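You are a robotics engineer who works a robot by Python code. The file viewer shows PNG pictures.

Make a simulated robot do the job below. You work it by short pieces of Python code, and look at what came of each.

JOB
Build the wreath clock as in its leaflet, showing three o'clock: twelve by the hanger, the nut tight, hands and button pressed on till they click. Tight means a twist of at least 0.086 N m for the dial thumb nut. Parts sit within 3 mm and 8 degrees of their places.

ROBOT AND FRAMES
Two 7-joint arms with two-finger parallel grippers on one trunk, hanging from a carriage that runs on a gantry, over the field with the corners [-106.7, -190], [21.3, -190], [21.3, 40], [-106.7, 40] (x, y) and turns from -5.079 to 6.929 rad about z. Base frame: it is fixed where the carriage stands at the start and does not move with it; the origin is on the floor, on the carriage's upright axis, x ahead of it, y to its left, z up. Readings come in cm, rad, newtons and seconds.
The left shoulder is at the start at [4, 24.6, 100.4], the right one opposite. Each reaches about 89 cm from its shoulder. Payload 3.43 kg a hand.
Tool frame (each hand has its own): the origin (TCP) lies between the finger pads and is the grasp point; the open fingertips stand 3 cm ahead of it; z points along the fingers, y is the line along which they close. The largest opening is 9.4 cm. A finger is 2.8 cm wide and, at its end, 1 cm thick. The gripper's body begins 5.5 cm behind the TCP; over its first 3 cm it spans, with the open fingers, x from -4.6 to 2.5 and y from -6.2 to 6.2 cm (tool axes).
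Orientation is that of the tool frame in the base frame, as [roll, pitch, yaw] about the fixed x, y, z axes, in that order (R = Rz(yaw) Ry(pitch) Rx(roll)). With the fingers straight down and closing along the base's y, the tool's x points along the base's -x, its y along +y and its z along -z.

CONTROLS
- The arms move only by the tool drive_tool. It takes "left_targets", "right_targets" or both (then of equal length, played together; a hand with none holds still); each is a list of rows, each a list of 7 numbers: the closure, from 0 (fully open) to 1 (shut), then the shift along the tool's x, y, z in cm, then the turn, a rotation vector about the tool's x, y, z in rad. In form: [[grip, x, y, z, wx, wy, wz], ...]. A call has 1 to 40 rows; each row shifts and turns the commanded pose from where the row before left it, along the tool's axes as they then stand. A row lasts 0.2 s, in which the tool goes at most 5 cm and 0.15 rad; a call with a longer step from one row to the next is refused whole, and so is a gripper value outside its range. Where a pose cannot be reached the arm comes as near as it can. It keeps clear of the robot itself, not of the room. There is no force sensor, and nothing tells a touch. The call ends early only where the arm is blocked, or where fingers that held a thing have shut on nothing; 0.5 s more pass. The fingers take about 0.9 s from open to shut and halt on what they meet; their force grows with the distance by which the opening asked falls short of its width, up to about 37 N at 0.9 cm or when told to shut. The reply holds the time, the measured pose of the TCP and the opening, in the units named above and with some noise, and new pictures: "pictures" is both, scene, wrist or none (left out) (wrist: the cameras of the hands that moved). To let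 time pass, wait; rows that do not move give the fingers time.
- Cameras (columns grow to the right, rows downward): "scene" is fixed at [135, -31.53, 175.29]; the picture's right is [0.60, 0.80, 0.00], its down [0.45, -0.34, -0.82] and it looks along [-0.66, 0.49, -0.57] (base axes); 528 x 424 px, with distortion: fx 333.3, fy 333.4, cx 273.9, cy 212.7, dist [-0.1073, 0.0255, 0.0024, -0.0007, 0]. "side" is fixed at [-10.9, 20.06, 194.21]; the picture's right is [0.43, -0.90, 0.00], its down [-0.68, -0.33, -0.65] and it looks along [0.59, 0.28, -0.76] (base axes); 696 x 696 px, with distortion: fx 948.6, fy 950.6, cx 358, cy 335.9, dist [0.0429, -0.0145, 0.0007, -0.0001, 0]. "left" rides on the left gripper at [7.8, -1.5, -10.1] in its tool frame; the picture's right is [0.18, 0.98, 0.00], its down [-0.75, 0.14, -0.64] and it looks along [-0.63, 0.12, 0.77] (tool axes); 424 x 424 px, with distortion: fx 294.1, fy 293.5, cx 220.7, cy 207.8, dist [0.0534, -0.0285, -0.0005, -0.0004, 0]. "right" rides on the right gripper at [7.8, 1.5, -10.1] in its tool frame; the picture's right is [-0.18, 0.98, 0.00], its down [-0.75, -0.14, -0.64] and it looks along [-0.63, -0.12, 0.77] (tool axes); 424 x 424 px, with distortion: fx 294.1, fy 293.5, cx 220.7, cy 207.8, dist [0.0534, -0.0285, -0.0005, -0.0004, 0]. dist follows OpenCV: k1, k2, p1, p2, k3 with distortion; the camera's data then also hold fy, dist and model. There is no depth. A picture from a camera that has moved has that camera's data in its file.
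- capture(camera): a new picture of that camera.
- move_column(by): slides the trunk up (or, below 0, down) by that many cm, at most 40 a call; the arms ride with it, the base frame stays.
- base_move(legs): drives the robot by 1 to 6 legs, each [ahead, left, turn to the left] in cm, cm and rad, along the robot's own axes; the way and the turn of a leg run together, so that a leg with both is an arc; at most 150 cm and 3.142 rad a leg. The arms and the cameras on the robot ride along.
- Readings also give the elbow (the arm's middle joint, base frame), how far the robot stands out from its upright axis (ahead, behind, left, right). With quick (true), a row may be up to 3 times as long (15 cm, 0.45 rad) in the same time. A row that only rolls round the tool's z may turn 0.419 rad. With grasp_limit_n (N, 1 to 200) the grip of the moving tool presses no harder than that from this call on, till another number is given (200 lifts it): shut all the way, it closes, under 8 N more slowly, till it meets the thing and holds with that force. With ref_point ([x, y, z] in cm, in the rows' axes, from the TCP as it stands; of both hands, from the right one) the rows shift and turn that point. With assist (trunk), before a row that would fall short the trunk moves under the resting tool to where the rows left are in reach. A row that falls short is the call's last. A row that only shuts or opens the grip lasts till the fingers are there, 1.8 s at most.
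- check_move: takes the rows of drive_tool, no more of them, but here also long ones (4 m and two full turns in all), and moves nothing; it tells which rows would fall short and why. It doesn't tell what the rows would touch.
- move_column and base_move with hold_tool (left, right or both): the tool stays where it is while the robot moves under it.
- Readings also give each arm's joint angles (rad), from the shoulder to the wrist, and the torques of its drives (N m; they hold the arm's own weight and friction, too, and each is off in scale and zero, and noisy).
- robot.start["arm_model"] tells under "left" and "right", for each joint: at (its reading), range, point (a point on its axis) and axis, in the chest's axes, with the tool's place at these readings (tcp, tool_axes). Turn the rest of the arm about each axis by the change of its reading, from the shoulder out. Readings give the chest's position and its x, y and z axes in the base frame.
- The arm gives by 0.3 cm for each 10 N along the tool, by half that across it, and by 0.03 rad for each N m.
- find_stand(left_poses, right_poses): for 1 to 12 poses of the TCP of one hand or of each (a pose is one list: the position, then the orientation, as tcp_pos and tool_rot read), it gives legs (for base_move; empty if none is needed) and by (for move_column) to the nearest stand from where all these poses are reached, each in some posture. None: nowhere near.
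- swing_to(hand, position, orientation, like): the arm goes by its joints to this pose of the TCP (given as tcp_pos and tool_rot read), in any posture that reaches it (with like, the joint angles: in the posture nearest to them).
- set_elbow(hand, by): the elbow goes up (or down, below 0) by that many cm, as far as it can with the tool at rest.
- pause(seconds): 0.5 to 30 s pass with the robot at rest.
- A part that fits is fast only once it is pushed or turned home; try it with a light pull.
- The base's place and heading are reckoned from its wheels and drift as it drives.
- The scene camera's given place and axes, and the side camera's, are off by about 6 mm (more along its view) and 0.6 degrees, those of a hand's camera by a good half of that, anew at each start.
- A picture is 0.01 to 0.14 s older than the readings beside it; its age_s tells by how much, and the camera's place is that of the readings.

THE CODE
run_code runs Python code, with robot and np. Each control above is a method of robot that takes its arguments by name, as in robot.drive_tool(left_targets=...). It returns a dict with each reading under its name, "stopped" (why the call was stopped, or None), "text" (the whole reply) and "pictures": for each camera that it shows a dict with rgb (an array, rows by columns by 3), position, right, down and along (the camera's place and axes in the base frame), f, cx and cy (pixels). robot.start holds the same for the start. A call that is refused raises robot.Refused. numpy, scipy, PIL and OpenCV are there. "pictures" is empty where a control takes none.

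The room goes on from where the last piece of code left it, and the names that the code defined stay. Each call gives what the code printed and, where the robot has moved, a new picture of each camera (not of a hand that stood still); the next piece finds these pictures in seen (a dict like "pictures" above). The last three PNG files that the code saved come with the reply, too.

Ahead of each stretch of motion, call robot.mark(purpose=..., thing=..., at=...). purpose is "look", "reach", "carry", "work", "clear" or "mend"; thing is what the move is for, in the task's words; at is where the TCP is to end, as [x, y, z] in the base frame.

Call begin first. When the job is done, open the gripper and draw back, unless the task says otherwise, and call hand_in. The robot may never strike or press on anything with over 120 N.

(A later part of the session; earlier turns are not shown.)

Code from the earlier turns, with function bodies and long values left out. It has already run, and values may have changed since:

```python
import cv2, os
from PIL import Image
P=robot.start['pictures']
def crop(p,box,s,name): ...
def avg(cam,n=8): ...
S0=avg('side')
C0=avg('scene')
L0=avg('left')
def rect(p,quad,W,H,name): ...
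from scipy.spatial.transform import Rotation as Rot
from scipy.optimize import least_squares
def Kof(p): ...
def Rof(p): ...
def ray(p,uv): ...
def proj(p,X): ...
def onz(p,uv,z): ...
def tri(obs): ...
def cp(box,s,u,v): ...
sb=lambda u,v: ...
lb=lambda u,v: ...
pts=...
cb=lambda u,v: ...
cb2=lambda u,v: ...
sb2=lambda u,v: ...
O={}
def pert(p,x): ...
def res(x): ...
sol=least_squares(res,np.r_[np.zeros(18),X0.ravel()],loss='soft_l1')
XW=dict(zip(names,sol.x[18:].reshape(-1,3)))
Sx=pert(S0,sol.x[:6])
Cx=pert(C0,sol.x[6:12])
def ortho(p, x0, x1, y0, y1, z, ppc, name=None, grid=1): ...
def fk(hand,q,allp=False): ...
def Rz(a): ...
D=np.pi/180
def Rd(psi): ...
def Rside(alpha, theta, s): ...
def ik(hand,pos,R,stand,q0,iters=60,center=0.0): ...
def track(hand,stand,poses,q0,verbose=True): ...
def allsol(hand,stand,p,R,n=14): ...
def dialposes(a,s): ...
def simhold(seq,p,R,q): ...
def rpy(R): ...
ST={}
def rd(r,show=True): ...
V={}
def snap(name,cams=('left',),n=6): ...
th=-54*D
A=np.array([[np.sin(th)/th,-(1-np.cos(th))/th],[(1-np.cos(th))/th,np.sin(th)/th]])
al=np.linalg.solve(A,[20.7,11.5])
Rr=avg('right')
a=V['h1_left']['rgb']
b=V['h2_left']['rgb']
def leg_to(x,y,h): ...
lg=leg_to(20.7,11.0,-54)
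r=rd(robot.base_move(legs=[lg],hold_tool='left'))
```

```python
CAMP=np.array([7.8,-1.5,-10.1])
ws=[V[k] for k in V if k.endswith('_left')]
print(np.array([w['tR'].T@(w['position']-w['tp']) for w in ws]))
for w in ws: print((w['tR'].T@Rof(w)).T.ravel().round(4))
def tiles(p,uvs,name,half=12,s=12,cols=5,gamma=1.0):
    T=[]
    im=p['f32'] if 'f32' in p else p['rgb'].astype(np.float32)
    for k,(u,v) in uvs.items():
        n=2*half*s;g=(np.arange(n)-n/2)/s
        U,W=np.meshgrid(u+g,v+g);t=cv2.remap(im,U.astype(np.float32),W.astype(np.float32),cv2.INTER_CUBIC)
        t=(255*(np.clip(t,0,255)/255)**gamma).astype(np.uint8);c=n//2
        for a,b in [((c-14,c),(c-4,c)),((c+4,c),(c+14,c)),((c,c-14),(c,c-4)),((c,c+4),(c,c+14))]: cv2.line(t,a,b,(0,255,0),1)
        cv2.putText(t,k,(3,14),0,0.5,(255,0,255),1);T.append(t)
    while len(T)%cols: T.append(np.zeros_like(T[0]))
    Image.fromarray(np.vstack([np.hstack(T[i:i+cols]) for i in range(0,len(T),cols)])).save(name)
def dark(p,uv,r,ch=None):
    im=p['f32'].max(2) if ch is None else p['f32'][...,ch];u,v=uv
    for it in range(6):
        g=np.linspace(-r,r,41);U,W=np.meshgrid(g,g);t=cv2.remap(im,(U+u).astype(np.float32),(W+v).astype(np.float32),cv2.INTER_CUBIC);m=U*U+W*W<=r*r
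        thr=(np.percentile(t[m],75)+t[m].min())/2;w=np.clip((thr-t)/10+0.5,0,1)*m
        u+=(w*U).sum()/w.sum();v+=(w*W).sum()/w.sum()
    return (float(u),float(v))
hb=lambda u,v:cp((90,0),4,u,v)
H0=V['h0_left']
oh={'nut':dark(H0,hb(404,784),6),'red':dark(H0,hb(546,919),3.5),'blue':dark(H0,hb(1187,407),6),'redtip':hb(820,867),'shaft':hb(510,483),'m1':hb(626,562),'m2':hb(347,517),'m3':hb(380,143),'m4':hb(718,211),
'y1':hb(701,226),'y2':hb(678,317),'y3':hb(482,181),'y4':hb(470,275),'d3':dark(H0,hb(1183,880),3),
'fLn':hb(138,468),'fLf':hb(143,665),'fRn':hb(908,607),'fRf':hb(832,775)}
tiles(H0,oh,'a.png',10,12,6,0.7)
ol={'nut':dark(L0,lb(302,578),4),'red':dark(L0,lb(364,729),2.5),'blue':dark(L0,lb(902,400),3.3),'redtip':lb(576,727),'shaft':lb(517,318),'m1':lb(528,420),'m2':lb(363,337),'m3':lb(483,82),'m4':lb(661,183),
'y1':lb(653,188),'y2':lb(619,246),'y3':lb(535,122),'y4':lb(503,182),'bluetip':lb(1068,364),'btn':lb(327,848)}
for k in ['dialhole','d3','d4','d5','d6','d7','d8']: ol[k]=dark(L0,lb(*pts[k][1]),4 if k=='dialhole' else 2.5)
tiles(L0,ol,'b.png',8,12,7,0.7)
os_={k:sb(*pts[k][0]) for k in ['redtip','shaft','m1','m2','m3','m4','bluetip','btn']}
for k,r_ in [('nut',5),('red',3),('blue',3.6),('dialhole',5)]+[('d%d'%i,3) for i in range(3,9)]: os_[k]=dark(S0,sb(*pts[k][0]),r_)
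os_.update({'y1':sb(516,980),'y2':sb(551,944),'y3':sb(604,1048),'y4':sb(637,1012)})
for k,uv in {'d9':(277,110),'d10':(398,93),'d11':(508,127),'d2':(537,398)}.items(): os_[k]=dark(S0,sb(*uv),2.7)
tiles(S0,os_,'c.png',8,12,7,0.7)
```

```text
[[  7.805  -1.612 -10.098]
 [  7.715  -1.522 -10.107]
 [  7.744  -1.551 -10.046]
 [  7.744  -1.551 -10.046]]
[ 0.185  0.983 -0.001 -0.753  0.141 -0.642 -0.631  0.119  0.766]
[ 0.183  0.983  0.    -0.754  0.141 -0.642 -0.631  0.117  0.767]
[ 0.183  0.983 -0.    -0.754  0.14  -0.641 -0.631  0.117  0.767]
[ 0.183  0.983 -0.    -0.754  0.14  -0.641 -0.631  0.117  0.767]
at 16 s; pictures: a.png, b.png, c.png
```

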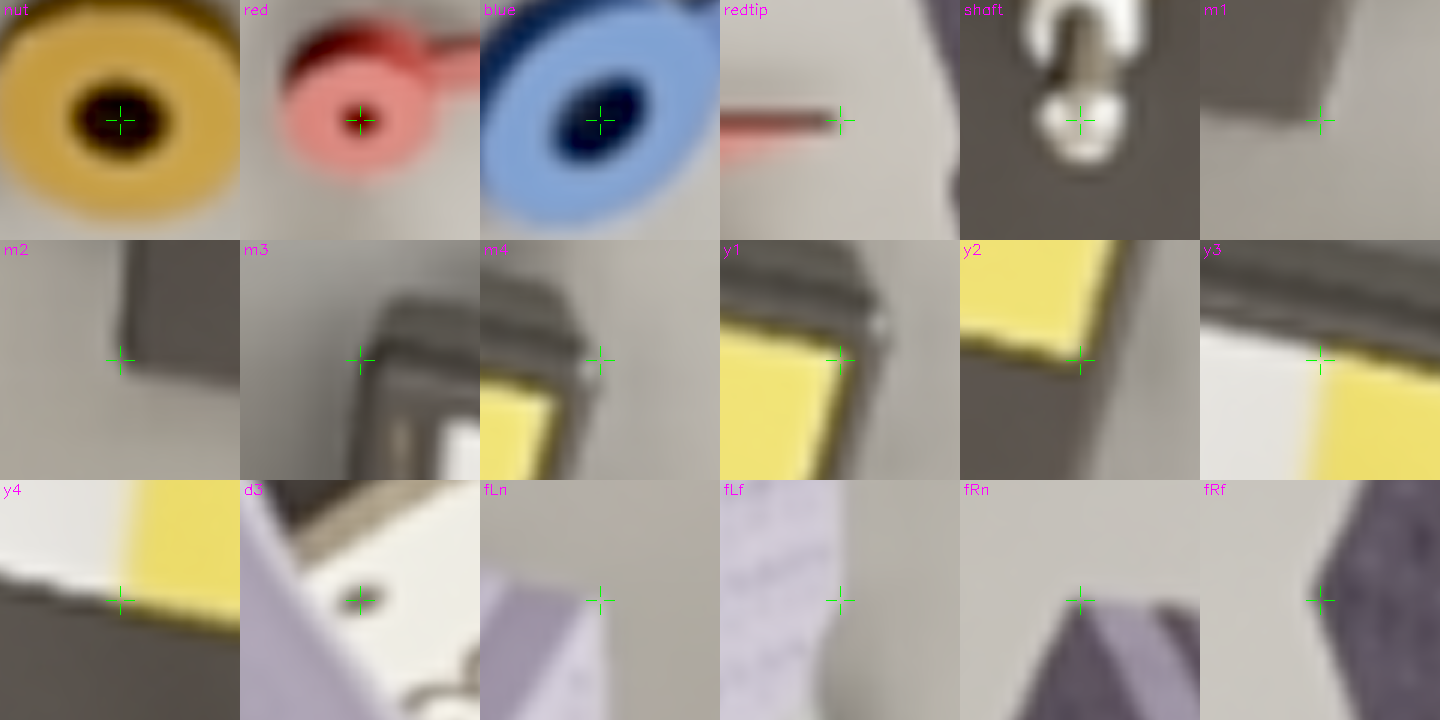

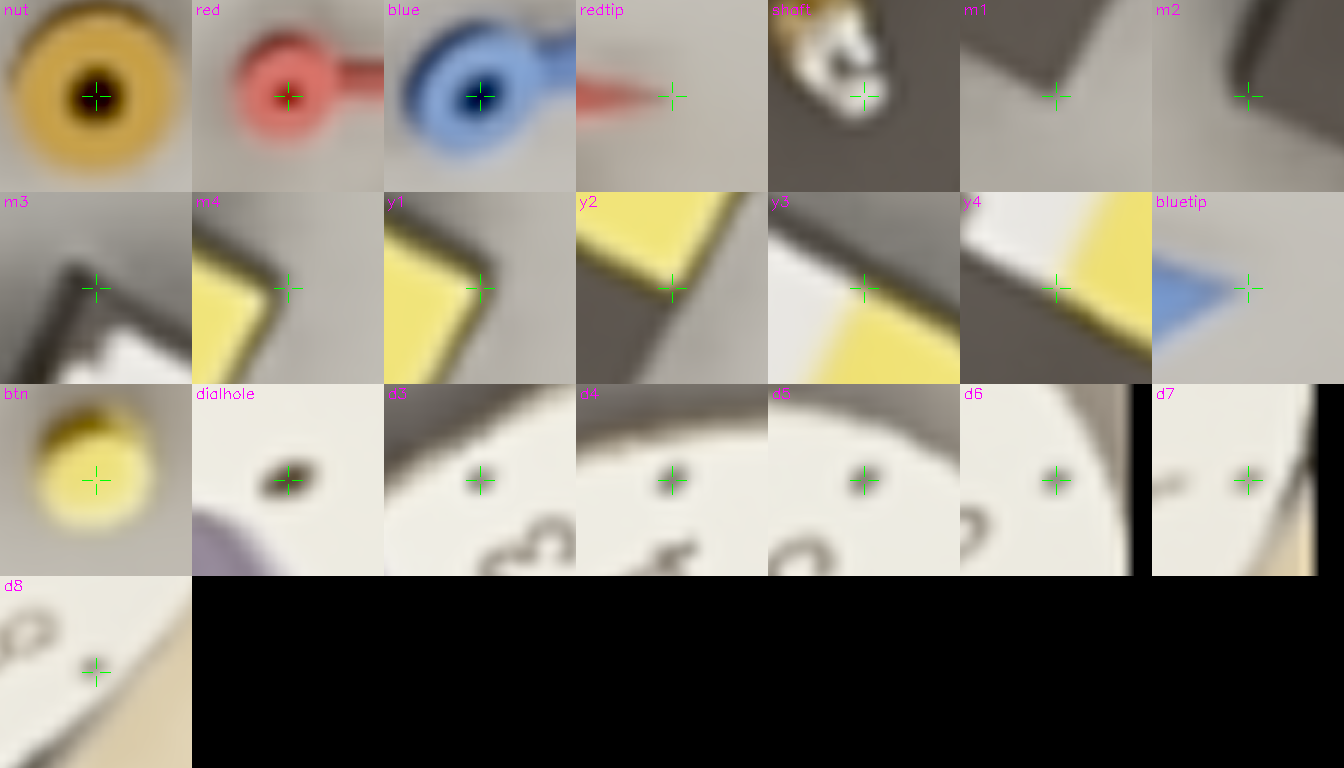

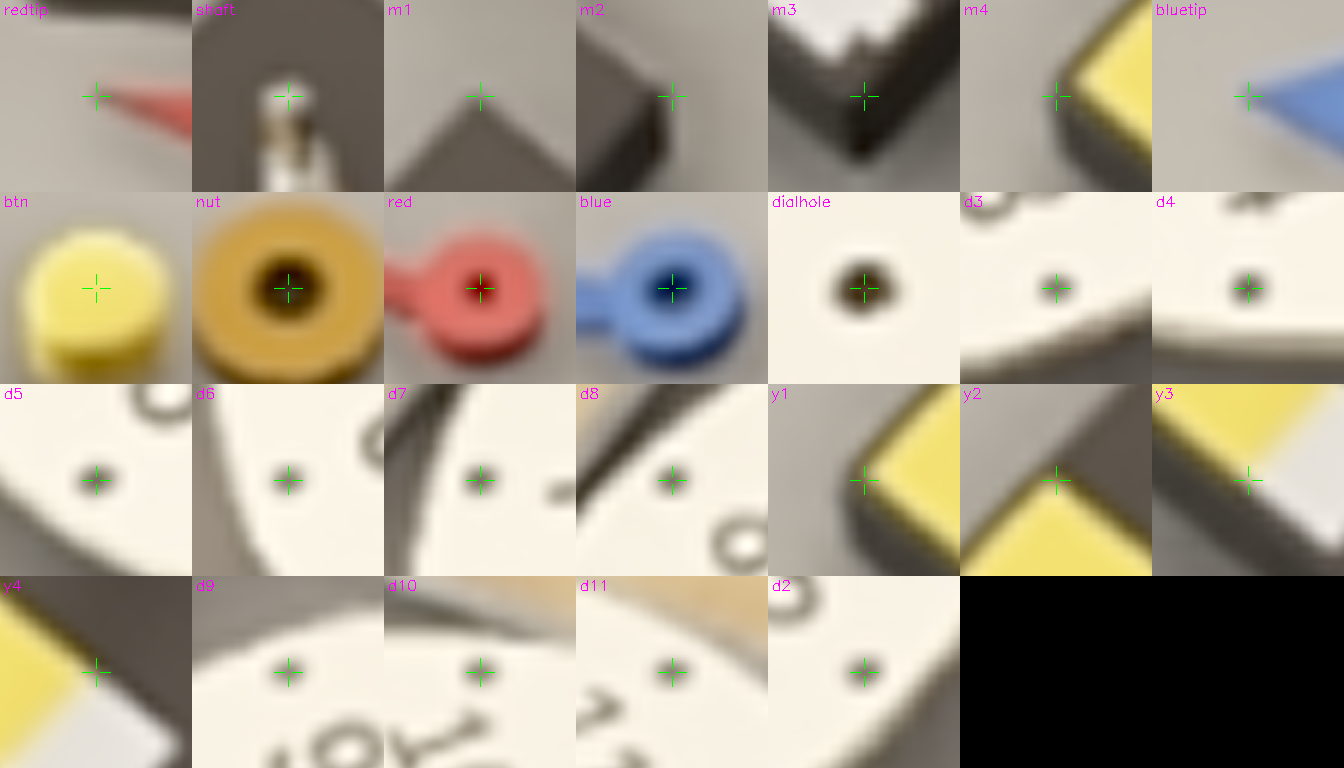

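```python
L0['tp']=np.array(robot.start['left_tcp_pos']);L0['tR']=Rot.from_euler('xyz',robot.start['left_tool_rot']).as_matrix();V['s_left']=L0
CAMR=Rot.from_matrix([w['tR'].T@Rof(w) for w in [L0,V['h0_left'],V['h1_left'],V['h2_left']]]).mean().as_matrix()
rv2R=lambda v:cv2.Rodrigues(np.array(v,float))[0]
R2rv=lambda R:Rot.from_matrix(R).as_rotvec()
def toolpose(w):
    R2=Rof(w)@CAMR.T;R=rv2R(R2rv(R2@w['tR'].T)/2)@w['tR'];p=(w['tp']+w['position']-R2@CAMP)/2
    return p,R
def mkcam(p,pos,R):
    q=dict(p);q['position']=np.array(pos);q['right'],q['down'],q['along']=R.T;return q
def Rof(p): 
    R=np.array([p['right'],p['down'],p['along']],float).T
    return R@(1.5*np.eye(3)-0.5*R.T@R)
OBS=[]  # (view, point, uv, sigma)
def addobs(view,d,s=0.4):
    global OBS
    OBS=[o for o in OBS if not(o[0]==view and o[1] in d)]
    for k,uv in d.items(): OBS.append((view,k,np.array(uv,float),s*(0.4 if k in('nut','red','blue') or (k[0]=='d' and view!='C') else 1)*(2.5 if 'tip' in k or k in('m3','m4','shaft') else 1)))
addobs('h0_left',{k:v for k,v in oh.items() if k[0]!='f'});addobs('s_left',ol);addobs('S',os_)
addobs('S',{k:O[k]['S'] for k in ['flower','trayB','trayC','trayD','hang','b1','b2','b3']},0.8)
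addobs('C',{k:O[k]['C'] for k in O if 'C' in O[k] and k not in('stickA',)},1.0);addobs('s_left',{'trayA':O['trayA']['L']},1)
def trackpts(a,b,d):
    ga=cv2.cvtColor(a['rgb'],cv2.COLOR_RGB2GRAY);gb=cv2.cvtColor(b['rgb'],cv2.COLOR_RGB2GRAY)
    n,s,e=cv2.calcOpticalFlowPyrLK(ga,gb,np.float32(list(d.values())),None,winSize=(13,13),maxLevel=1)
    return dict(zip(d,n))
for v in ['h1_left','h3_left']: addobs(v,trackpts(H0,V[v],{k:u for k,u in oh.items() if k[0]!='f' and k!='d3'}))
FING=[(oh['fLn'],[1.4,-4.7,3]),(oh['fLf'],[-1.4,-4.7,3]),(oh['fRn'],[1.4,4.7,3]),(oh['fRf'],[-1.4,4.7,3])]
STAND={'s_left':0,'h0_left':0,'h1_left':0,'h3_left':1};CUR=1
FLAT=[['dialhole','flower']+['d%d'%i for i in range(2,12)],['m1','m2','m3','m4','y1','y2','y3','y4'],['trayA','trayB','trayC','trayD'],['b1','b2','b3']]
EXTRA=[]
CAL={'he':np.zeros(6),'S':sol.x[:6].copy(),'C':sol.x[6:12].copy()}
def toolcam(he=None,p=None):
    he=CAL['he'] if he is None else he
    return mkcam(L0 if p is None else p,CAMP+he[:3],rv2R(he[3:])@CAMR)
def wcam(w,he=None,dv=None,dr=None):
    he=CAL['he'] if he is None else he
    if 'pose' not in w: w['pose']=toolpose(w)
    p,R=w['pose']
    if dv is not None: p=p+dv[:3];R=rv2R(dv[3:])@R
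    if dr is not None: Q=rv2R([0,0,dr[2]]);c=np.array([10,5,0.]);p=Q@(p-c)+c+[dr[0],dr[1],0];R=Q@R
    q=mkcam(w,p+R@(CAMP+he[:3]),R@rv2R(he[3:])@CAMR);q['TP']=p;q['TR']=R;return q
def BA(show=True,fs=1.5):
    global Sx,Cx
    views=sorted({o[0] for o in OBS}-{'S','C'});names=sorted({o[1] for o in OBS});stands=sorted({STAND.get(v,CUR) for v in views}-{CUR})
    def cams(x):
        C={'S':pert(S0,x[6:12]),'C':pert(C0,x[12:18])};n=18+6*len(views)
        for i,v in enumerate(views):
            s=STAND.get(v,CUR);C[v]=wcam(V[v],x[:6],x[18+6*i:24+6*i],None if s==CUR else x[n+3*stands.index(s):][:3])
        return C
    n0=18+6*len(views)+3*len(stands)
    x0=np.r_[CAL['he'],CAL['S'],CAL['C'],np.zeros(n0-18)];C=cams(x0)
    X0=[]
    for k in names:
        ob=[(C[o[0]],o[2]) for o in OBS if o[1]==k]
        X0.append(XW[k] if k in XW else onz(ob[0][0],ob[0][1],87.5))
    G={v:([names.index(o[1]) for o in OBS if o[0]==v],np.array([o[2] for o in OBS if o[0]==v]),np.array([o[3] for o in OBS if o[0]==v])[:,None]) for v in views+['S','C']}
    def res(x):
        C=cams(x);X=x[n0:].reshape(-1,3);r=[]
        for v,(ix,uv,s) in G.items(): r.append(((proj(C[v],X[ix])-uv)/s).ravel())
        r+=[x[:3]/0.25,x[3:6]/0.005,x[6:9]/0.6,x[9:12]/0.008,x[12:15]/0.6,x[15:18]/0.008]
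        r.append((x[18:18+6*len(views)].reshape(-1,6)/([0.035]*3+[0.001]*3)).ravel())
        r.append((x[18+6*len(views):n0].reshape(-1,3)/[0.3,0.3,0.006]).ravel())
        r.append(((proj(toolcam(x[:6]),[f[1] for f in FING])-np.array([f[0] for f in FING]))/fs).ravel())
        for F in FLAT:
            z=X[[names.index(k) for k in F if k in names],2];r.append((z-z.mean())/0.02)
        Xd=dict(zip(names,X))
        for f in EXTRA: r.append(np.atleast_1d(f(Xd,C)))
        return np.concatenate(r)
    s=least_squares(res,np.r_[x0,np.ravel(X0)],loss='soft_l1',f_scale=1.5,x_scale='jac',max_nfev=40)
    x=s.x;CAL.update(he=x[:6],S=x[6:12],C=x[12:18]);C=cams(x);Sx,Cx=C['S'],C['C'];CAL['cams']=C
    sd=np.sqrt(np.diag(np.linalg.pinv(s.jac.T@s.jac)))
    XW.update(dict(zip(names,x[n0:].reshape(-1,3))))
    print('cost',round(s.cost,1),'n',len(s.fun)-len(x),'he',x[:3],x[3:6].round(4),'sd',sd[:6]);print('S',x[6:12],'C',x[12:18],'drift',x[18+6*len(views):n0])
    print('fing',(proj(toolcam(),[f[1] for f in FING])-np.array([f[0] for f in FING])).ravel().round(1))
    for i,v in enumerate(views): print('  ',v,x[18+6*i:24+6*i])
    for k,e in zip(names,sd[n0:].reshape(-1,3)):
        if show is True or (show and k in show): print(k,XW[k],e.round(2))
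BA()
```

```text
cost 39.5 n 158 he [-0.055  0.078 -0.014] [-0.002 -0.008 -0.004] sd [0.069 0.057 0.098 0.002 0.002 0.004]
S [-0.732 -0.363  0.21   0.001  0.002  0.001] C [-0.178  0.246 -0.446 -0.005 -0.003 -0.012] drift [-0.022 -0.048  0.   ]
fing [ 0.1 -0.6  0.2  1.3  0.4 -1.2 -0.6  0.4]
   h0_left [ 0.011 -0.012 -0.018  0.     0.    -0.   ]
   h1_left [-0.016  0.003 -0.003  0.     0.    -0.   ]
   h3_left [ 0.003  0.001  0.014 -0.001 -0.001  0.   ]
   s_left [ 0.005  0.009  0.007  0.    -0.     0.001]
b1 [92.246 66.479 87.243] [0.3  0.28 0.3 ]
b2 [86.059 65.685 87.243] [0.29 0.26 0.3 ]
b3 [93.156 59.378 87.243] [0.3  0.27 0.3 ]
blue [34.17  65.647 86.857] [0.1  0.09 0.17]
bluetip [32.489 69.822 86.542] [0.21 0.33 0.6 ]
btn [51.653 53.049 87.236] [0.25 0.14 0.39]
d10 [57.954 77.465 88.756] [0.15 0.14 0.15]
d11 [58.347 73.076 88.756] [0.15 0.13 0.15]
d2 [48.571 66.162 88.756] [0.12 0.1  0.15]
d3 [44.579 67.985 88.755] [0.11 0.09 0.15]
d4 [42.051 71.548 88.756] [0.11 0.09 0.15]
d5 [41.643 75.921 88.756] [0.12 0.1  0.15]
d6 [43.484 79.898 88.757] [0.14 0.11 0.15]
d7 [47.049 82.429 88.756] [0.15 0.12 0.15]
d8 [51.444 82.876 88.761] [0.15 0.13 0.15]
d9 [55.402 81.019 88.756] [0.16 0.14 0.15]
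dialhole [49.992 74.495 88.754] [0.13 0.11 0.15]
flower [53.353 71.785 88.756] [0.18 0.17 0.15]
hang [90.958 51.508 88.111] [0.34 0.26 0.38]
m1 [36.289 55.087 87.83 ] [0.09 0.06 0.14]
m2 [35.085 49.708 87.834] [0.09 0.06 0.14]
m3 [28.913 51.153 87.836] [0.08 0.07 0.14]
m4 [30.112 56.498 87.833] [0.08 0.07 0.14]
nut [42.306 49.949 86.992] [0.09 0.07 0.12]
red [46.986 53.172 86.995] [0.1  0.07 0.13]
redtip [45.871 60.27  86.501] [0.27 0.13 0.33]
shaft [33.062 53.    91.223] [0.14 0.06 0.28]
trayA [60.578 43.889 86.536] [0.3  0.21 0.29]
trayB [60.396 85.48  86.537] [0.26 0.25 0.29]
trayC [21.113 43.497 86.538] [0.14 0.14 0.29]
trayD [20.765 85.067 86.537] [0.18 0.23 0.29]
y1 [30.312 56.253 87.834] [0.08 0.06 0.14]
y2 [31.713 55.93  87.833] [0.08 0.06 0.14]
y3 [29.501 52.732 87.837] [0.08 0.06 0.14]
y4 [30.877 52.407 87.838] [0.08 0.06 0.14]
at 16 s; pictures: none, as the robot has not moved
```

```python
def zat(p,uv,xy):
    o,d=ray(p,uv);t=((np.array(xy[:2])-o[:2])@d[:2])/(d[:2]@d[:2]);return o[2]+t*d[2]
c0=CAL['cams']['h0_left']
print('floor',zat(c0,hb(392,120),XW['m3']),zat(c0,hb(708,185),XW['m4']),zat(Sx,sb(643,1106),XW['m3']))
def gw(w): return float(np.clip(1-w/9.4,0,1))
def plan(wps,v=3.5,w=0.13,blend=3.0,ease=True,nmin=1):
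    """wps: list of (pos,R,grip); smooth rows from the commanded pose"""
    P_=[ST['cp']];R_=[ST['cR']];G_=[ST['g']]
    for p,R,g in wps:
        P_.append(P_[-1] if p is None else np.array(p,float));R_.append(R_[-1] if R is None else R);G_.append(G_[-1] if g is None else g)
    seg=[max(np.linalg.norm(P_[i+1]-P_[i])/v,np.linalg.norm(R2rv(R_[i].T@R_[i+1]))/w,1e-3) for i in range(len(wps))]
    T=np.r_[0,np.cumsum(seg)];P_=np.array(P_)
    ra=min(2.0,T[-1]/2) if ease else 0
    n=max(nmin,int(np.ceil(T[-1]+ra-1e-6)))
    tt=(np.arange(n)+0.5);sp=np.minimum(1,np.minimum(tt,n-tt)/max(ra,1e-6));s=np.cumsum(sp)/sp.sum()*T[-1]
    out=[]
    for t in s:
        b=min(blend/v,t,T[-1]-t);ts=t+np.linspace(-b,b,9)
        p=np.array([np.interp(ts,T,P_[:,k]).mean() for k in range(3)])
        i=min(np.searchsorted(T,t,side='right')-1,len(seg)-1);f=(t-T[i])/seg[i]
        out.append((p,R_[i]@rv2R(R2rv(R_[i].T@R_[i+1])*f),float(np.interp(t,T,G_))))
    return out
def torows(path):
    p0,R0=ST['cp'],ST['cR'];rows=[]
    for p,R,g in path:
        rows.append([float(np.clip(g,0,1))]+[float(x) for x in R0.T@(p-p0)]+[float(x) for x in R2rv(R0.T@R)]);p0,R0=p,R
    return rows
def run(path,show=True,**kw):
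    for i in range(0,len(path),40):
        part=path[i:i+40];r=robot.drive_tool(left_targets=torows(part),**kw)
        ST['cp'],ST['cR'],ST['g']=part[-1];rd(r,show)
        if r['stopped']:
            print('STOPPED',r['stopped']);ST['cp'],ST['cR']=ST['p'],ST['R'];break
    return r
def chk(path):
    k=int(np.ceil(len(path)/40));pp=path[::-1][::k][::-1]
    t=robot.check_move(left_targets=torows(pp))['text'];print('check:',len(path),t);return t
ST['cp'],ST['cR']=toolpose(V['h3_left'])
mc=np.mean([XW[k] for k in ['m1','m2','m3','m4']],0);print(mc)
tg=[mc[0],mc[1],89.6]
path=plan([([mc[0],mc[1],94],Rd(-12.85),gw(7.2)),(tg,None,gw(7.0))],v=2.2)
chk(path)
robot.mark(purpose='reach',thing='clock movement',at=[float(x) for x in tg])
r=run(path);snap('g0',('left','side'))
```

```text
floor 85.89718668115955 86.18363230193184 86.48375693622904
[32.6   53.112 87.833]
check: 7 every row is in reach
t 17.9 stopped None tcp [32.66 53.2  89.62] rot [3.139, -0.001, 2.918] w 7.21 dcmd [0.06 0.09 0.02] [0.003 0.    0.001]
   q [1.751, 0.625, 2.332, 2.091, 0.721, -0.253, 2.244] tau [12.49, -1.0, -3.36, 1.9, -0.05, 0.22, -0.06] chest [5.16, 5.76, 135.01] base [5.66, 5.76, -0.294]
at 18 s; pictures: scene, left, side
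```

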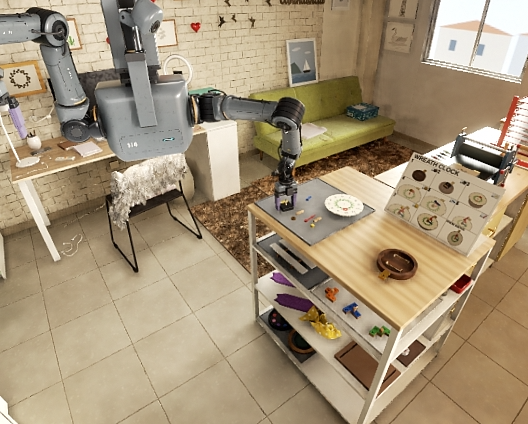

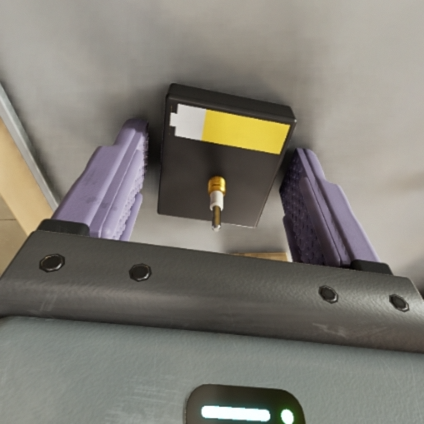

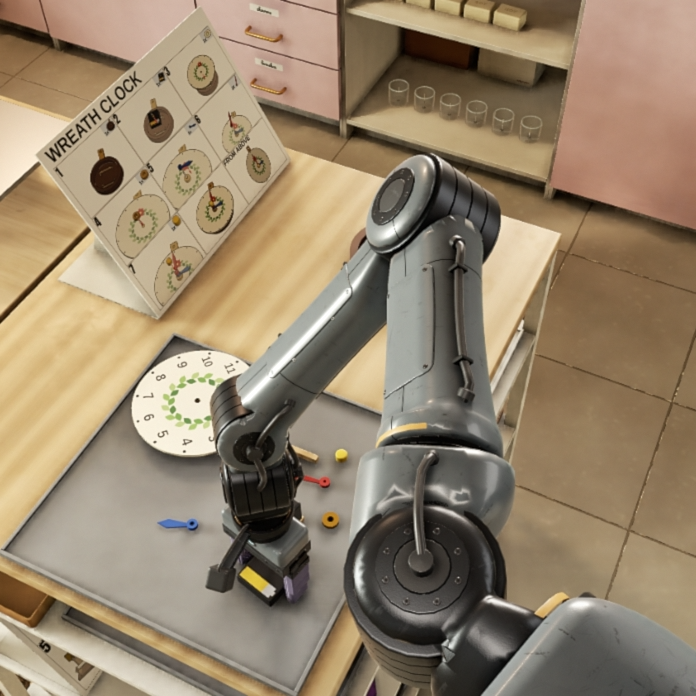

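```python
def grip(g,show=True,**kw):
    return run([(ST['cp'],ST['cR'],g)],show,**kw)
r=grip(1.0,grasp_limit_n=25)
snap('g1',('left',))
tg=[float(mc[0]),float(mc[1]),97.0]
robot.mark(purpose='carry',thing='clock movement',at=tg)
r=run(plan([(tg,None,None)],v=2.5));snap('g2',('left',))
crop(V['g0_left'],(140,70,320,250),7,'a.png')
im=V['g0_left']['f32'];crop((255*(im/255)**0.7).astype(np.uint8),(190,165,245,240),16,'b.png')
```

```text
t 19.5 stopped None tcp [32.68 53.21 89.63] rot [3.139, 0.001, 2.918] w 5.51 dcmd [0.08 0.1  0.03] [ 0.002 -0.002  0.001]
   q [1.752, 0.627, 2.332, 2.091, 0.723, -0.255, 2.243] tau [12.0, -0.31, -3.01, 1.7, 0.01, 0.18, -0.04] chest [5.17, 5.77, 135.01] base [5.66, 5.77, -0.294]
t 20.9 stopped None tcp [32.67 53.07 96.97] rot [3.139, 0.001, 2.917] w 5.51 dcmd [ 0.07 -0.04 -0.03] [ 0.002 -0.002 -0.   ]
   q [1.923, 0.52, 2.098, 2.244, 0.824, -0.157, 2.166] tau [12.67, -3.09, -3.81, 0.42, 0.02, 0.24, 0.01] chest [5.16, 5.76, 135.01] base [5.66, 5.76, -0.294]
at 21 s; pictures: scene, left, side, a.png, b.png
```

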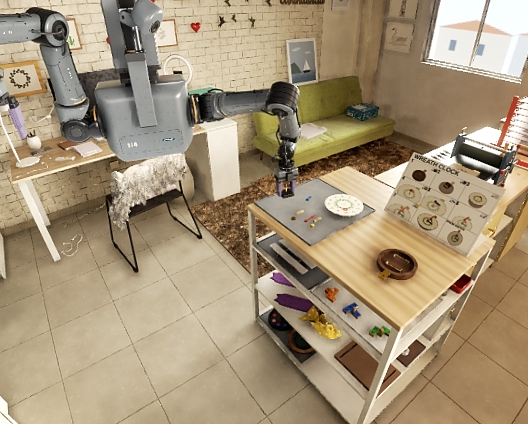

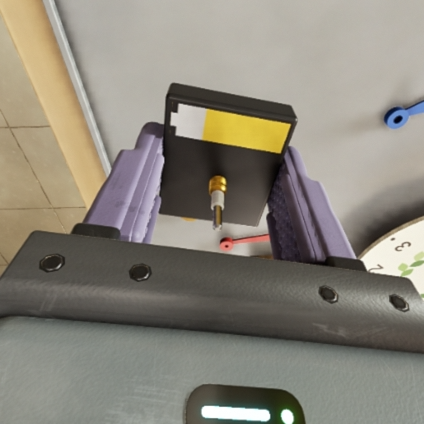

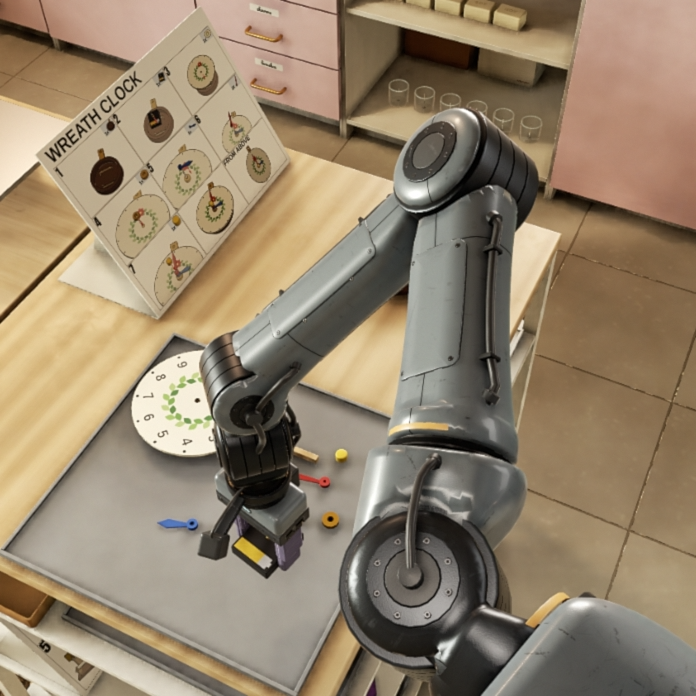

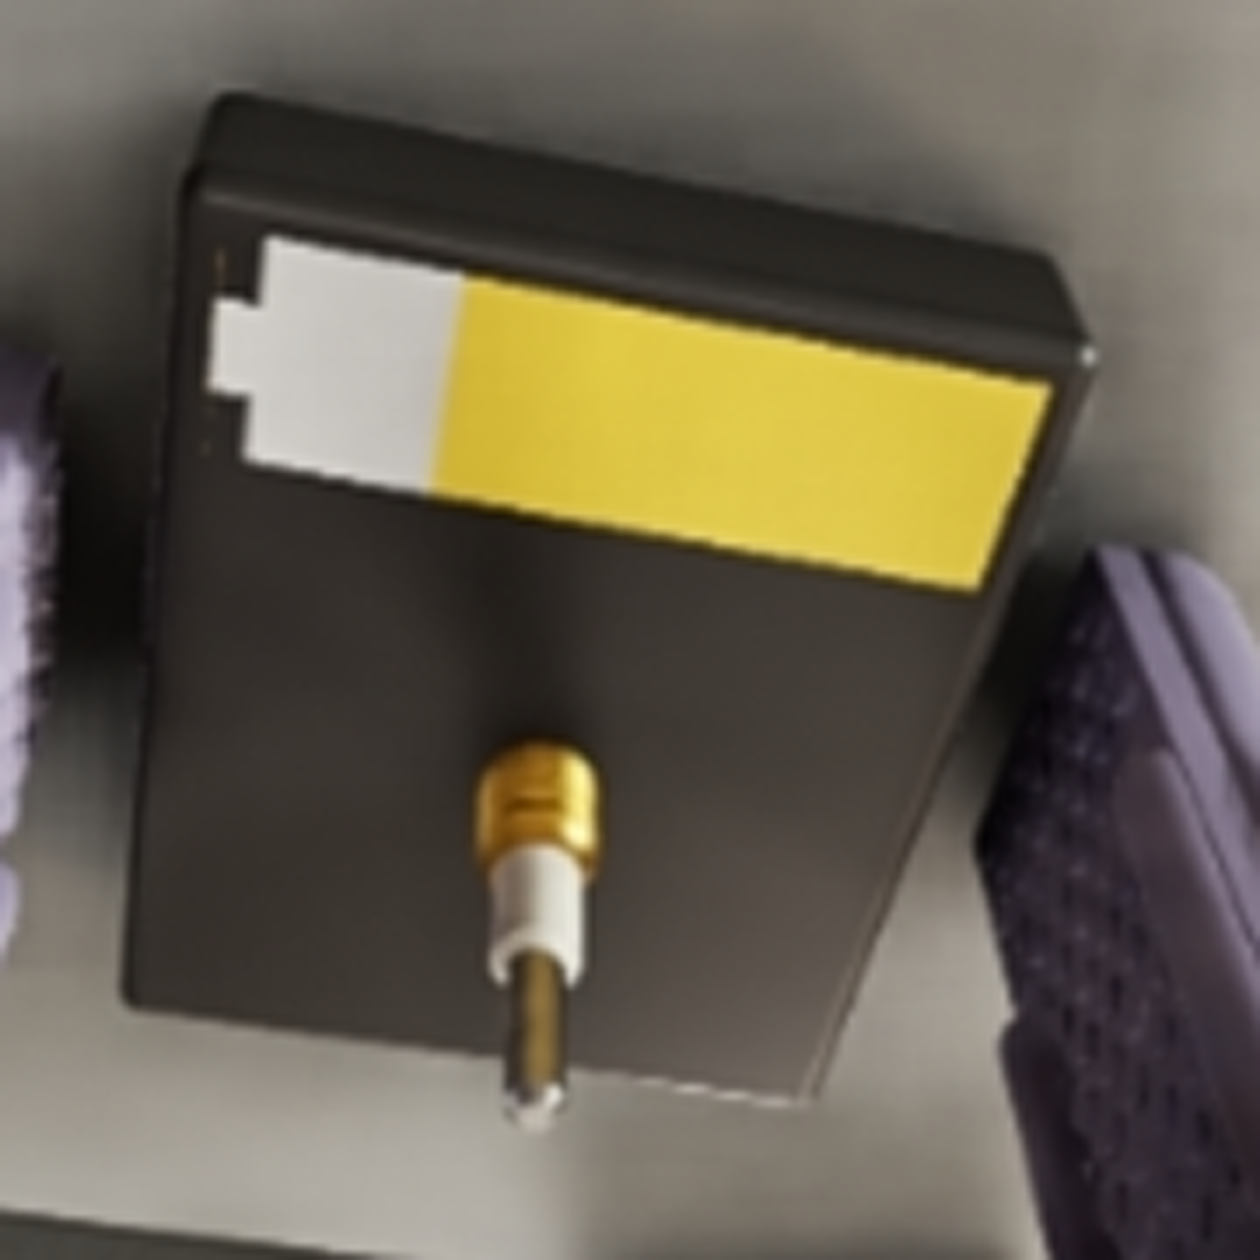

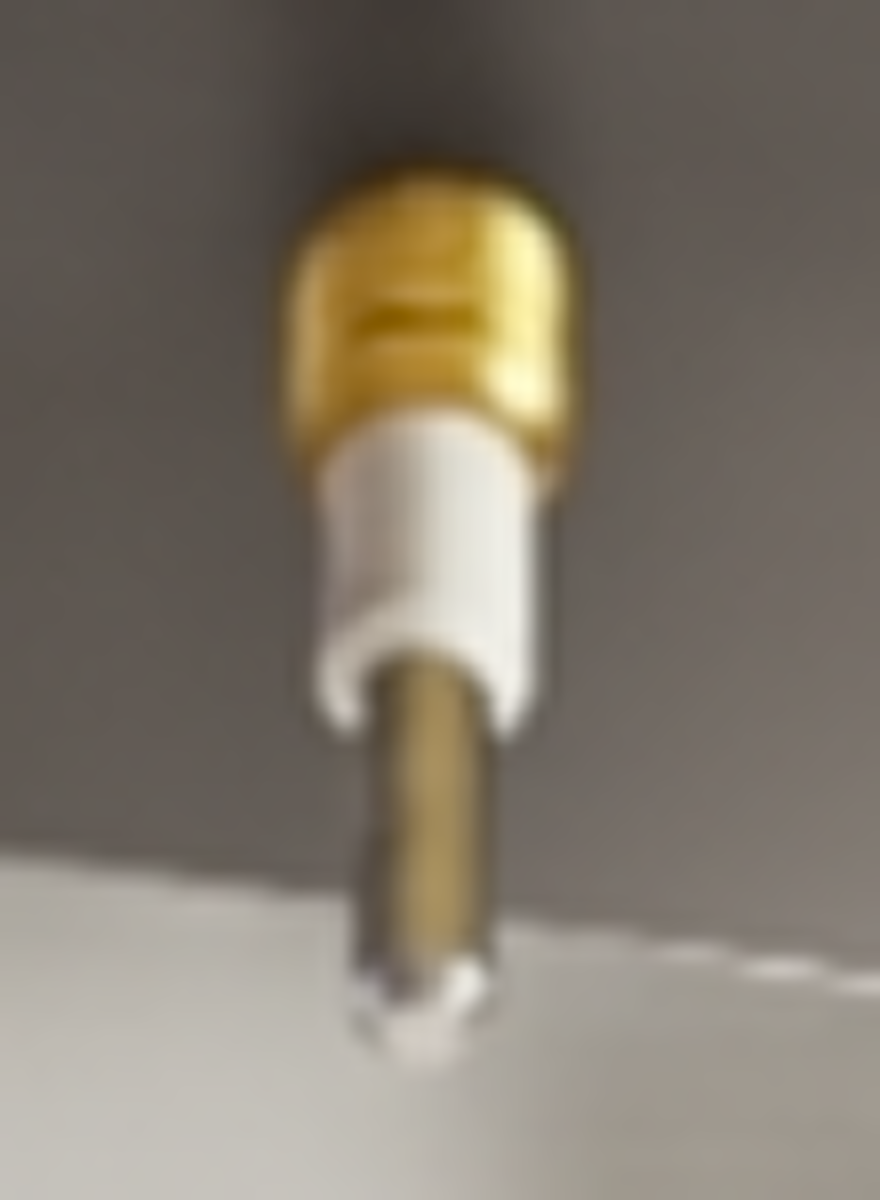

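```python
robot.mark(purpose='carry',thing='clock movement',at=[71.2,32.3,97.0])
lg=leg_to(20.7,11.0,-54)
r=rd(robot.base_move(legs=[lg]))
print(r['left_elbow'])
snap('g3',('left','side','scene'))
```

```text
t 22.6 stopped stopped in leg 1: the robot was blocked (the scanner: something stands in the base's way); the commanded pose is now the measured one tcp [32.68 53.09 96.97] rot [3.139, 0.001, 2.918] w 5.51 dcmd [ 0.08 -0.02 -0.03] [ 0.002 -0.002  0.001]
   q [1.922, 0.522, 2.098, 2.244, 0.824, -0.157, 2.166] tau [12.26, -2.49, -3.42, 0.95, -0.07, 0.21, 0.0] chest [5.16, 5.76, 135.01] base [5.66, 5.76, -0.294]
[47.62, 38.72, 143.06]
at 23 s; pictures: scene, side
```

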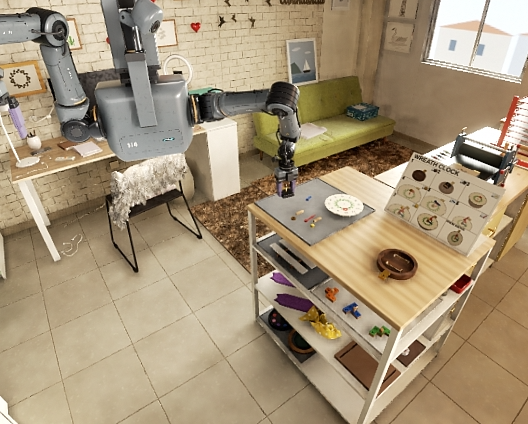

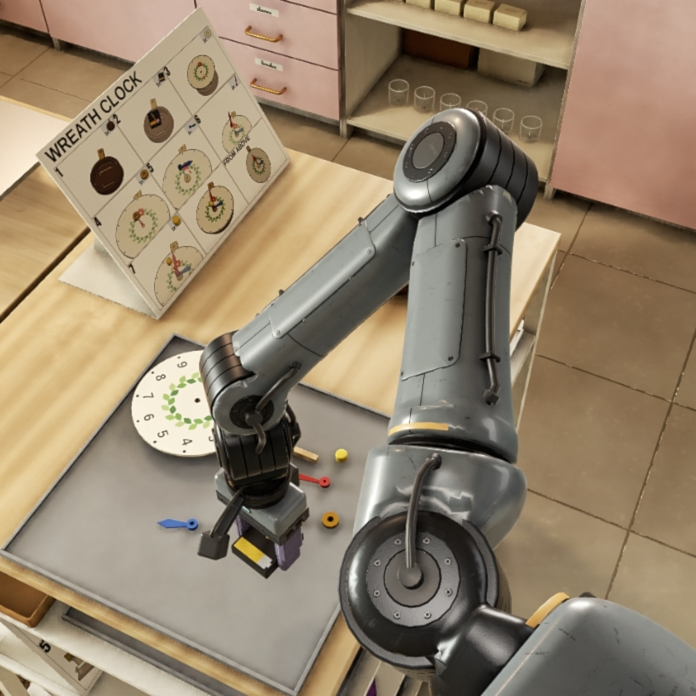

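```python
poses=[('case',(89.7,62.2,90),Rd(-83)),('caseup',(89.7,62.2,98),Rd(-83)),('mid',(66,56,97),Rd(-40)),('btn',(51.7,53,89.3),Rd(0)),('nutup',(42.3,50,95),Rd(0)),('nut',(42.3,50,89.3),Rd(0)),('blue',(34.2,65.7,89.3),Rd(0))]
R_=[]
for st in [(21.1,y,h,z) for y in (0,2) for h in (-50,-45,-40,-35,-30,-25) for z in (104,108,112,116,120,124,128)]:
    for s in ([2.3,0.9,2.0,0.8,0.3,1.0,1.5],[1.9,0.7,2.2,0.6,0.8,0.8,1.5]):
        q,e,m,el=ik('left',poses[0][1],poses[0][2],st,s,50,0.3)
        if e<0.003: R_.append((round(track('left',st,poses,q,False),2),st,q));break
R_.sort(key=lambda r:-r[0])
for r_ in R_[:16]: print(r_)
for i in (0,2): track('left',R_[i][1],poses,R_[i][2]);print()
```

```text
(np.float64(0.14), (21.1, 0, -30, 112), array([2.214, 1.128, 2.38 , 0.588, 0.469, 1.21 , 1.408]))
(np.float64(0.13), (21.1, 0, -30, 108), array([2.329, 1.099, 2.294, 0.585, 0.494, 1.272, 1.43 ]))
(np.float64(0.11), (21.1, 0, -30, 104), array([2.422, 1.072, 2.247, 0.571, 0.469, 1.347, 1.411]))
(np.float64(0.1), (21.1, 2, -40, 124), array([2.202, 1.366, 2.383, 0.665, 0.259, 1.012, 1.191]))
(np.float64(0.08), (21.1, 2, -30, 104), array([2.432, 1.023, 2.166, 0.642, 0.669, 1.282, 1.595]))
(np.float64(0.07), (21.1, 0, -25, 104), array([2.254, 0.998, 2.472, 0.535, 0.342, 1.374, 1.335]))
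(np.float64(0.07), (21.1, 2, -30, 108), array([2.331, 1.048, 2.203, 0.652, 0.694, 1.2  , 1.613]))
(np.float64(0.07), (21.1, 2, -30, 112), array([2.218, 1.075, 2.273, 0.652, 0.679, 1.132, 1.601]))
(np.float64(0.07), (21.1, 2, -30, 116), array([2.091, 1.103, 2.383, 0.642, 0.625, 1.083, 1.561]))
(np.float64(0.06), (21.1, 2, -35, 120), array([2.118, 1.223, 2.357, 0.667, 0.52 , 1.028, 1.442]))
(np.float64(0.05), (21.1, 0, -30, 116), array([2.07 , 1.159, 2.519, 0.571, 0.406, 1.165, 1.357]))
(np.float64(0.05), (21.1, 0, -25, 108), array([2.166, 1.021, 2.514, 0.547, 0.385, 1.304, 1.37 ]))
(np.float64(0.05), (21.1, 2, -25, 104), array([2.294, 0.949, 2.373, 0.623, 0.547, 1.311, 1.526]))
(np.float64(0.04), (21.1, 2, -25, 112), array([2.09 , 0.996, 2.466, 0.615, 0.597, 1.173, 1.568]))
(np.float64(0.03), (21.1, 0, -35, 120), array([2.073, 1.286, 2.523, 0.574, 0.305, 1.115, 1.242]))
(np.float64(0.03), (21.1, 2, -25, 108), array([2.2  , 0.972, 2.405, 0.625, 0.591, 1.236, 1.562]))
  case     [2.21 1.13 2.38 0.59 0.47 1.21 1.41] err 0.000 m 0.19 [ 63.  41. 118.]
  caseup   [2.42 1.07 2.25 0.57 0.47 1.35 1.41] err 0.000 m 0.32 [ 62.  41. 121.]
  mid      [2.41 0.54 1.45 1.78 1.03 0.6  2.  ] err 0.000 m 0.44 [ 63.  28. 133.]
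  btn      [2.31 0.66 1.37 2.18 1.01 0.3  2.26] err 0.000 m 0.34 [ 64.  30. 129.]
  nutup    [2.41 0.64 1.   2.38 1.07 0.42 1.92] err 0.000 m 0.14 [ 62.  31. 132.]
  nut      [2.35 0.77 1.16 2.37 1.06 0.24 1.92] err 0.000 m 0.14 [ 63.  34. 129.]
  blue     [2.68 1.22 0.68 1.75 1.32 0.27 2.07] err 0.000 m 0.14 [ 55.  46. 122.]

  case     [2.42 1.07 2.25 0.57 0.47 1.35 1.41] err 0.000 m 0.32 [ 62.  41. 113.]
  caseup   [2.52 1.02 2.25 0.49 0.23 1.52 1.22] err 0.000 m 0.31 [ 61.  40. 116.]
  mid      [2.55 0.44 1.35 1.71 1.08 0.79 2.07] err 0.000 m 0.38 [ 59.  26. 129.]
  btn      [2.41 0.51 1.18 2.17 1.05 0.52 2.27] err 0.000 m 0.34 [ 62.  27. 126.]
  nutup    [2.49 0.46 0.82 2.32 1.07 0.68 1.96] err 0.000 m 0.19 [ 59.  26. 129.]
  nut      [2.43 0.59 0.94 2.37 1.07 0.5  1.92] err 0.000 m 0.15 [ 61.  29. 126.]
  blue     [2.86 1.01 0.51 1.75 1.29 0.49 2.06] err 0.000 m 0.11 [ 53.  44. 121.]
at 23 s; pictures: none, as the robot has not moved
```

```python
def legs_to(goals):
    r=ST['r'];c=np.array(r['chest position'][:2]);ax=np.array(r['chest axes'][0]);h0=np.arctan2(ax[1],ax[0]);out=[]
    for x,y,h in goals:
        th=h*D-h0;d=Rz(-h0)[:2,:2]@(np.array([x,y])-c)
        A=np.eye(2) if abs(th)<1e-4 else np.array([[np.sin(th)/th,-(1-np.cos(th))/th],[(1-np.cos(th))/th,np.sin(th)/th]])
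        al=np.linalg.solve(A,d);out.append([float(al[0]),float(al[1]),float(th)]);c=np.array([x,y]);h0=h*D
    return out
robot.mark(purpose='carry',thing='clock movement',at=[62.3,37.6,97.0])
r=rd(robot.base_move(legs=legs_to([(12,1.6,-24),(20.9,1.8,-36)])))
print(r['left_elbow'],r['text'].split('\n')[-1])
ST['cp'],ST['cR']=ST['p'],ST['R']
snap('g3',('left','side','scene'))
```

```text
t 24.6 stopped None tcp [62.08 37.88 96.95] rot [3.139, 0.002, 2.593] w 5.51 dcmd [ 29.48 -15.23  -0.05] [ 0.002 -0.003 -0.324]
   q [1.922, 0.522, 2.098, 2.244, 0.826, -0.157, 2.166] tau [12.46, -2.65, -3.72, 0.44, -0.13, 0.31, 0.02] chest [20.98, 1.81, 134.97] base [20.88, 1.76, -0.627]
[71.41, 19.24, 142.88] chest axes: [[0.8126, -0.5828, 0.0], [0.5828, 0.8126, 0.0], [0.0, 0.0, 1.0]]
at 25 s; pictures: scene, right, left, side
```

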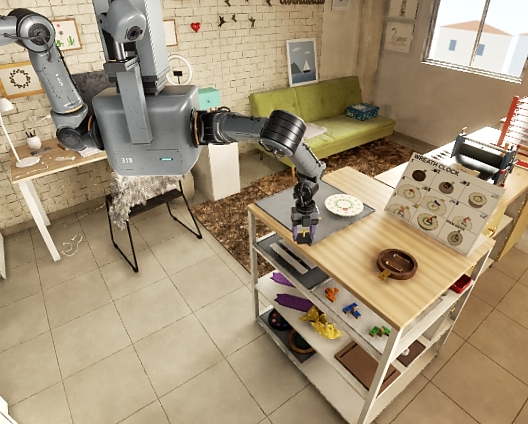

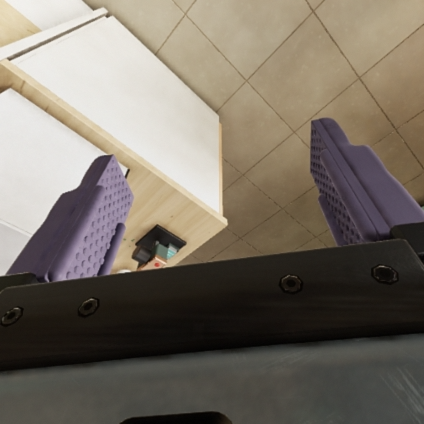

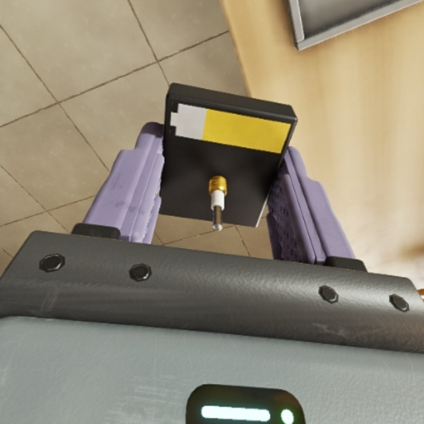

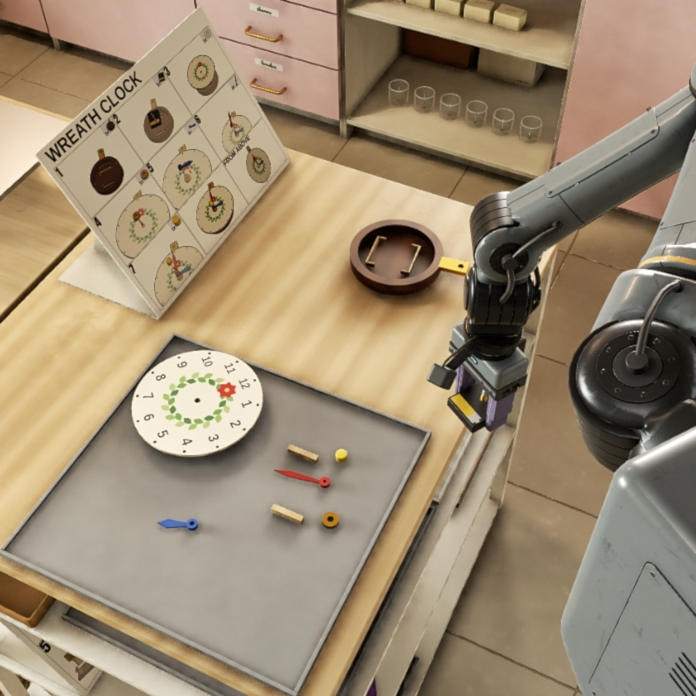

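```python
robot.mark(purpose='carry',thing='clock movement',at=[62.1,37.9,97.0])
r=rd(robot.move_column(by=-21,hold_tool='left'));print(r['left_elbow'])
S1=V['g3_side'];S1x=mkcam(S1,Sx['position'],Rof(Sx))
ortho(S1x,81,98,48,71,87.4,56,'a.png',1)
crop(S1,(335,205,485,305),8,'b.png')
path=plan([([72,55,98],Rd(-65),None),([79.5,61.3,98],Rd(-83.4),None),([89.3,62.5,97],None,None),([89.3,62.5,90],None,None)])
chk(path)
```

```text
t 28.1 stopped None tcp [62.12 37.85 96.98] rot [3.139, 0.002, 2.593] w 5.51 dcmd [ 0.04 -0.03  0.03] [0. 0. 0.]
   q [2.264, 0.136, 1.463, 2.424, 1.018, 0.424, 2.066] tau [11.77, -4.59, -3.61, -4.21, -0.04, 0.24, 0.0] chest [21.0, 1.8, 113.93] base [20.91, 1.76, -0.629]
[63.49, 10.97, 135.15]
check: 16 every row is in reach
at 28 s; pictures: scene, right, side, a.png, b.png
```

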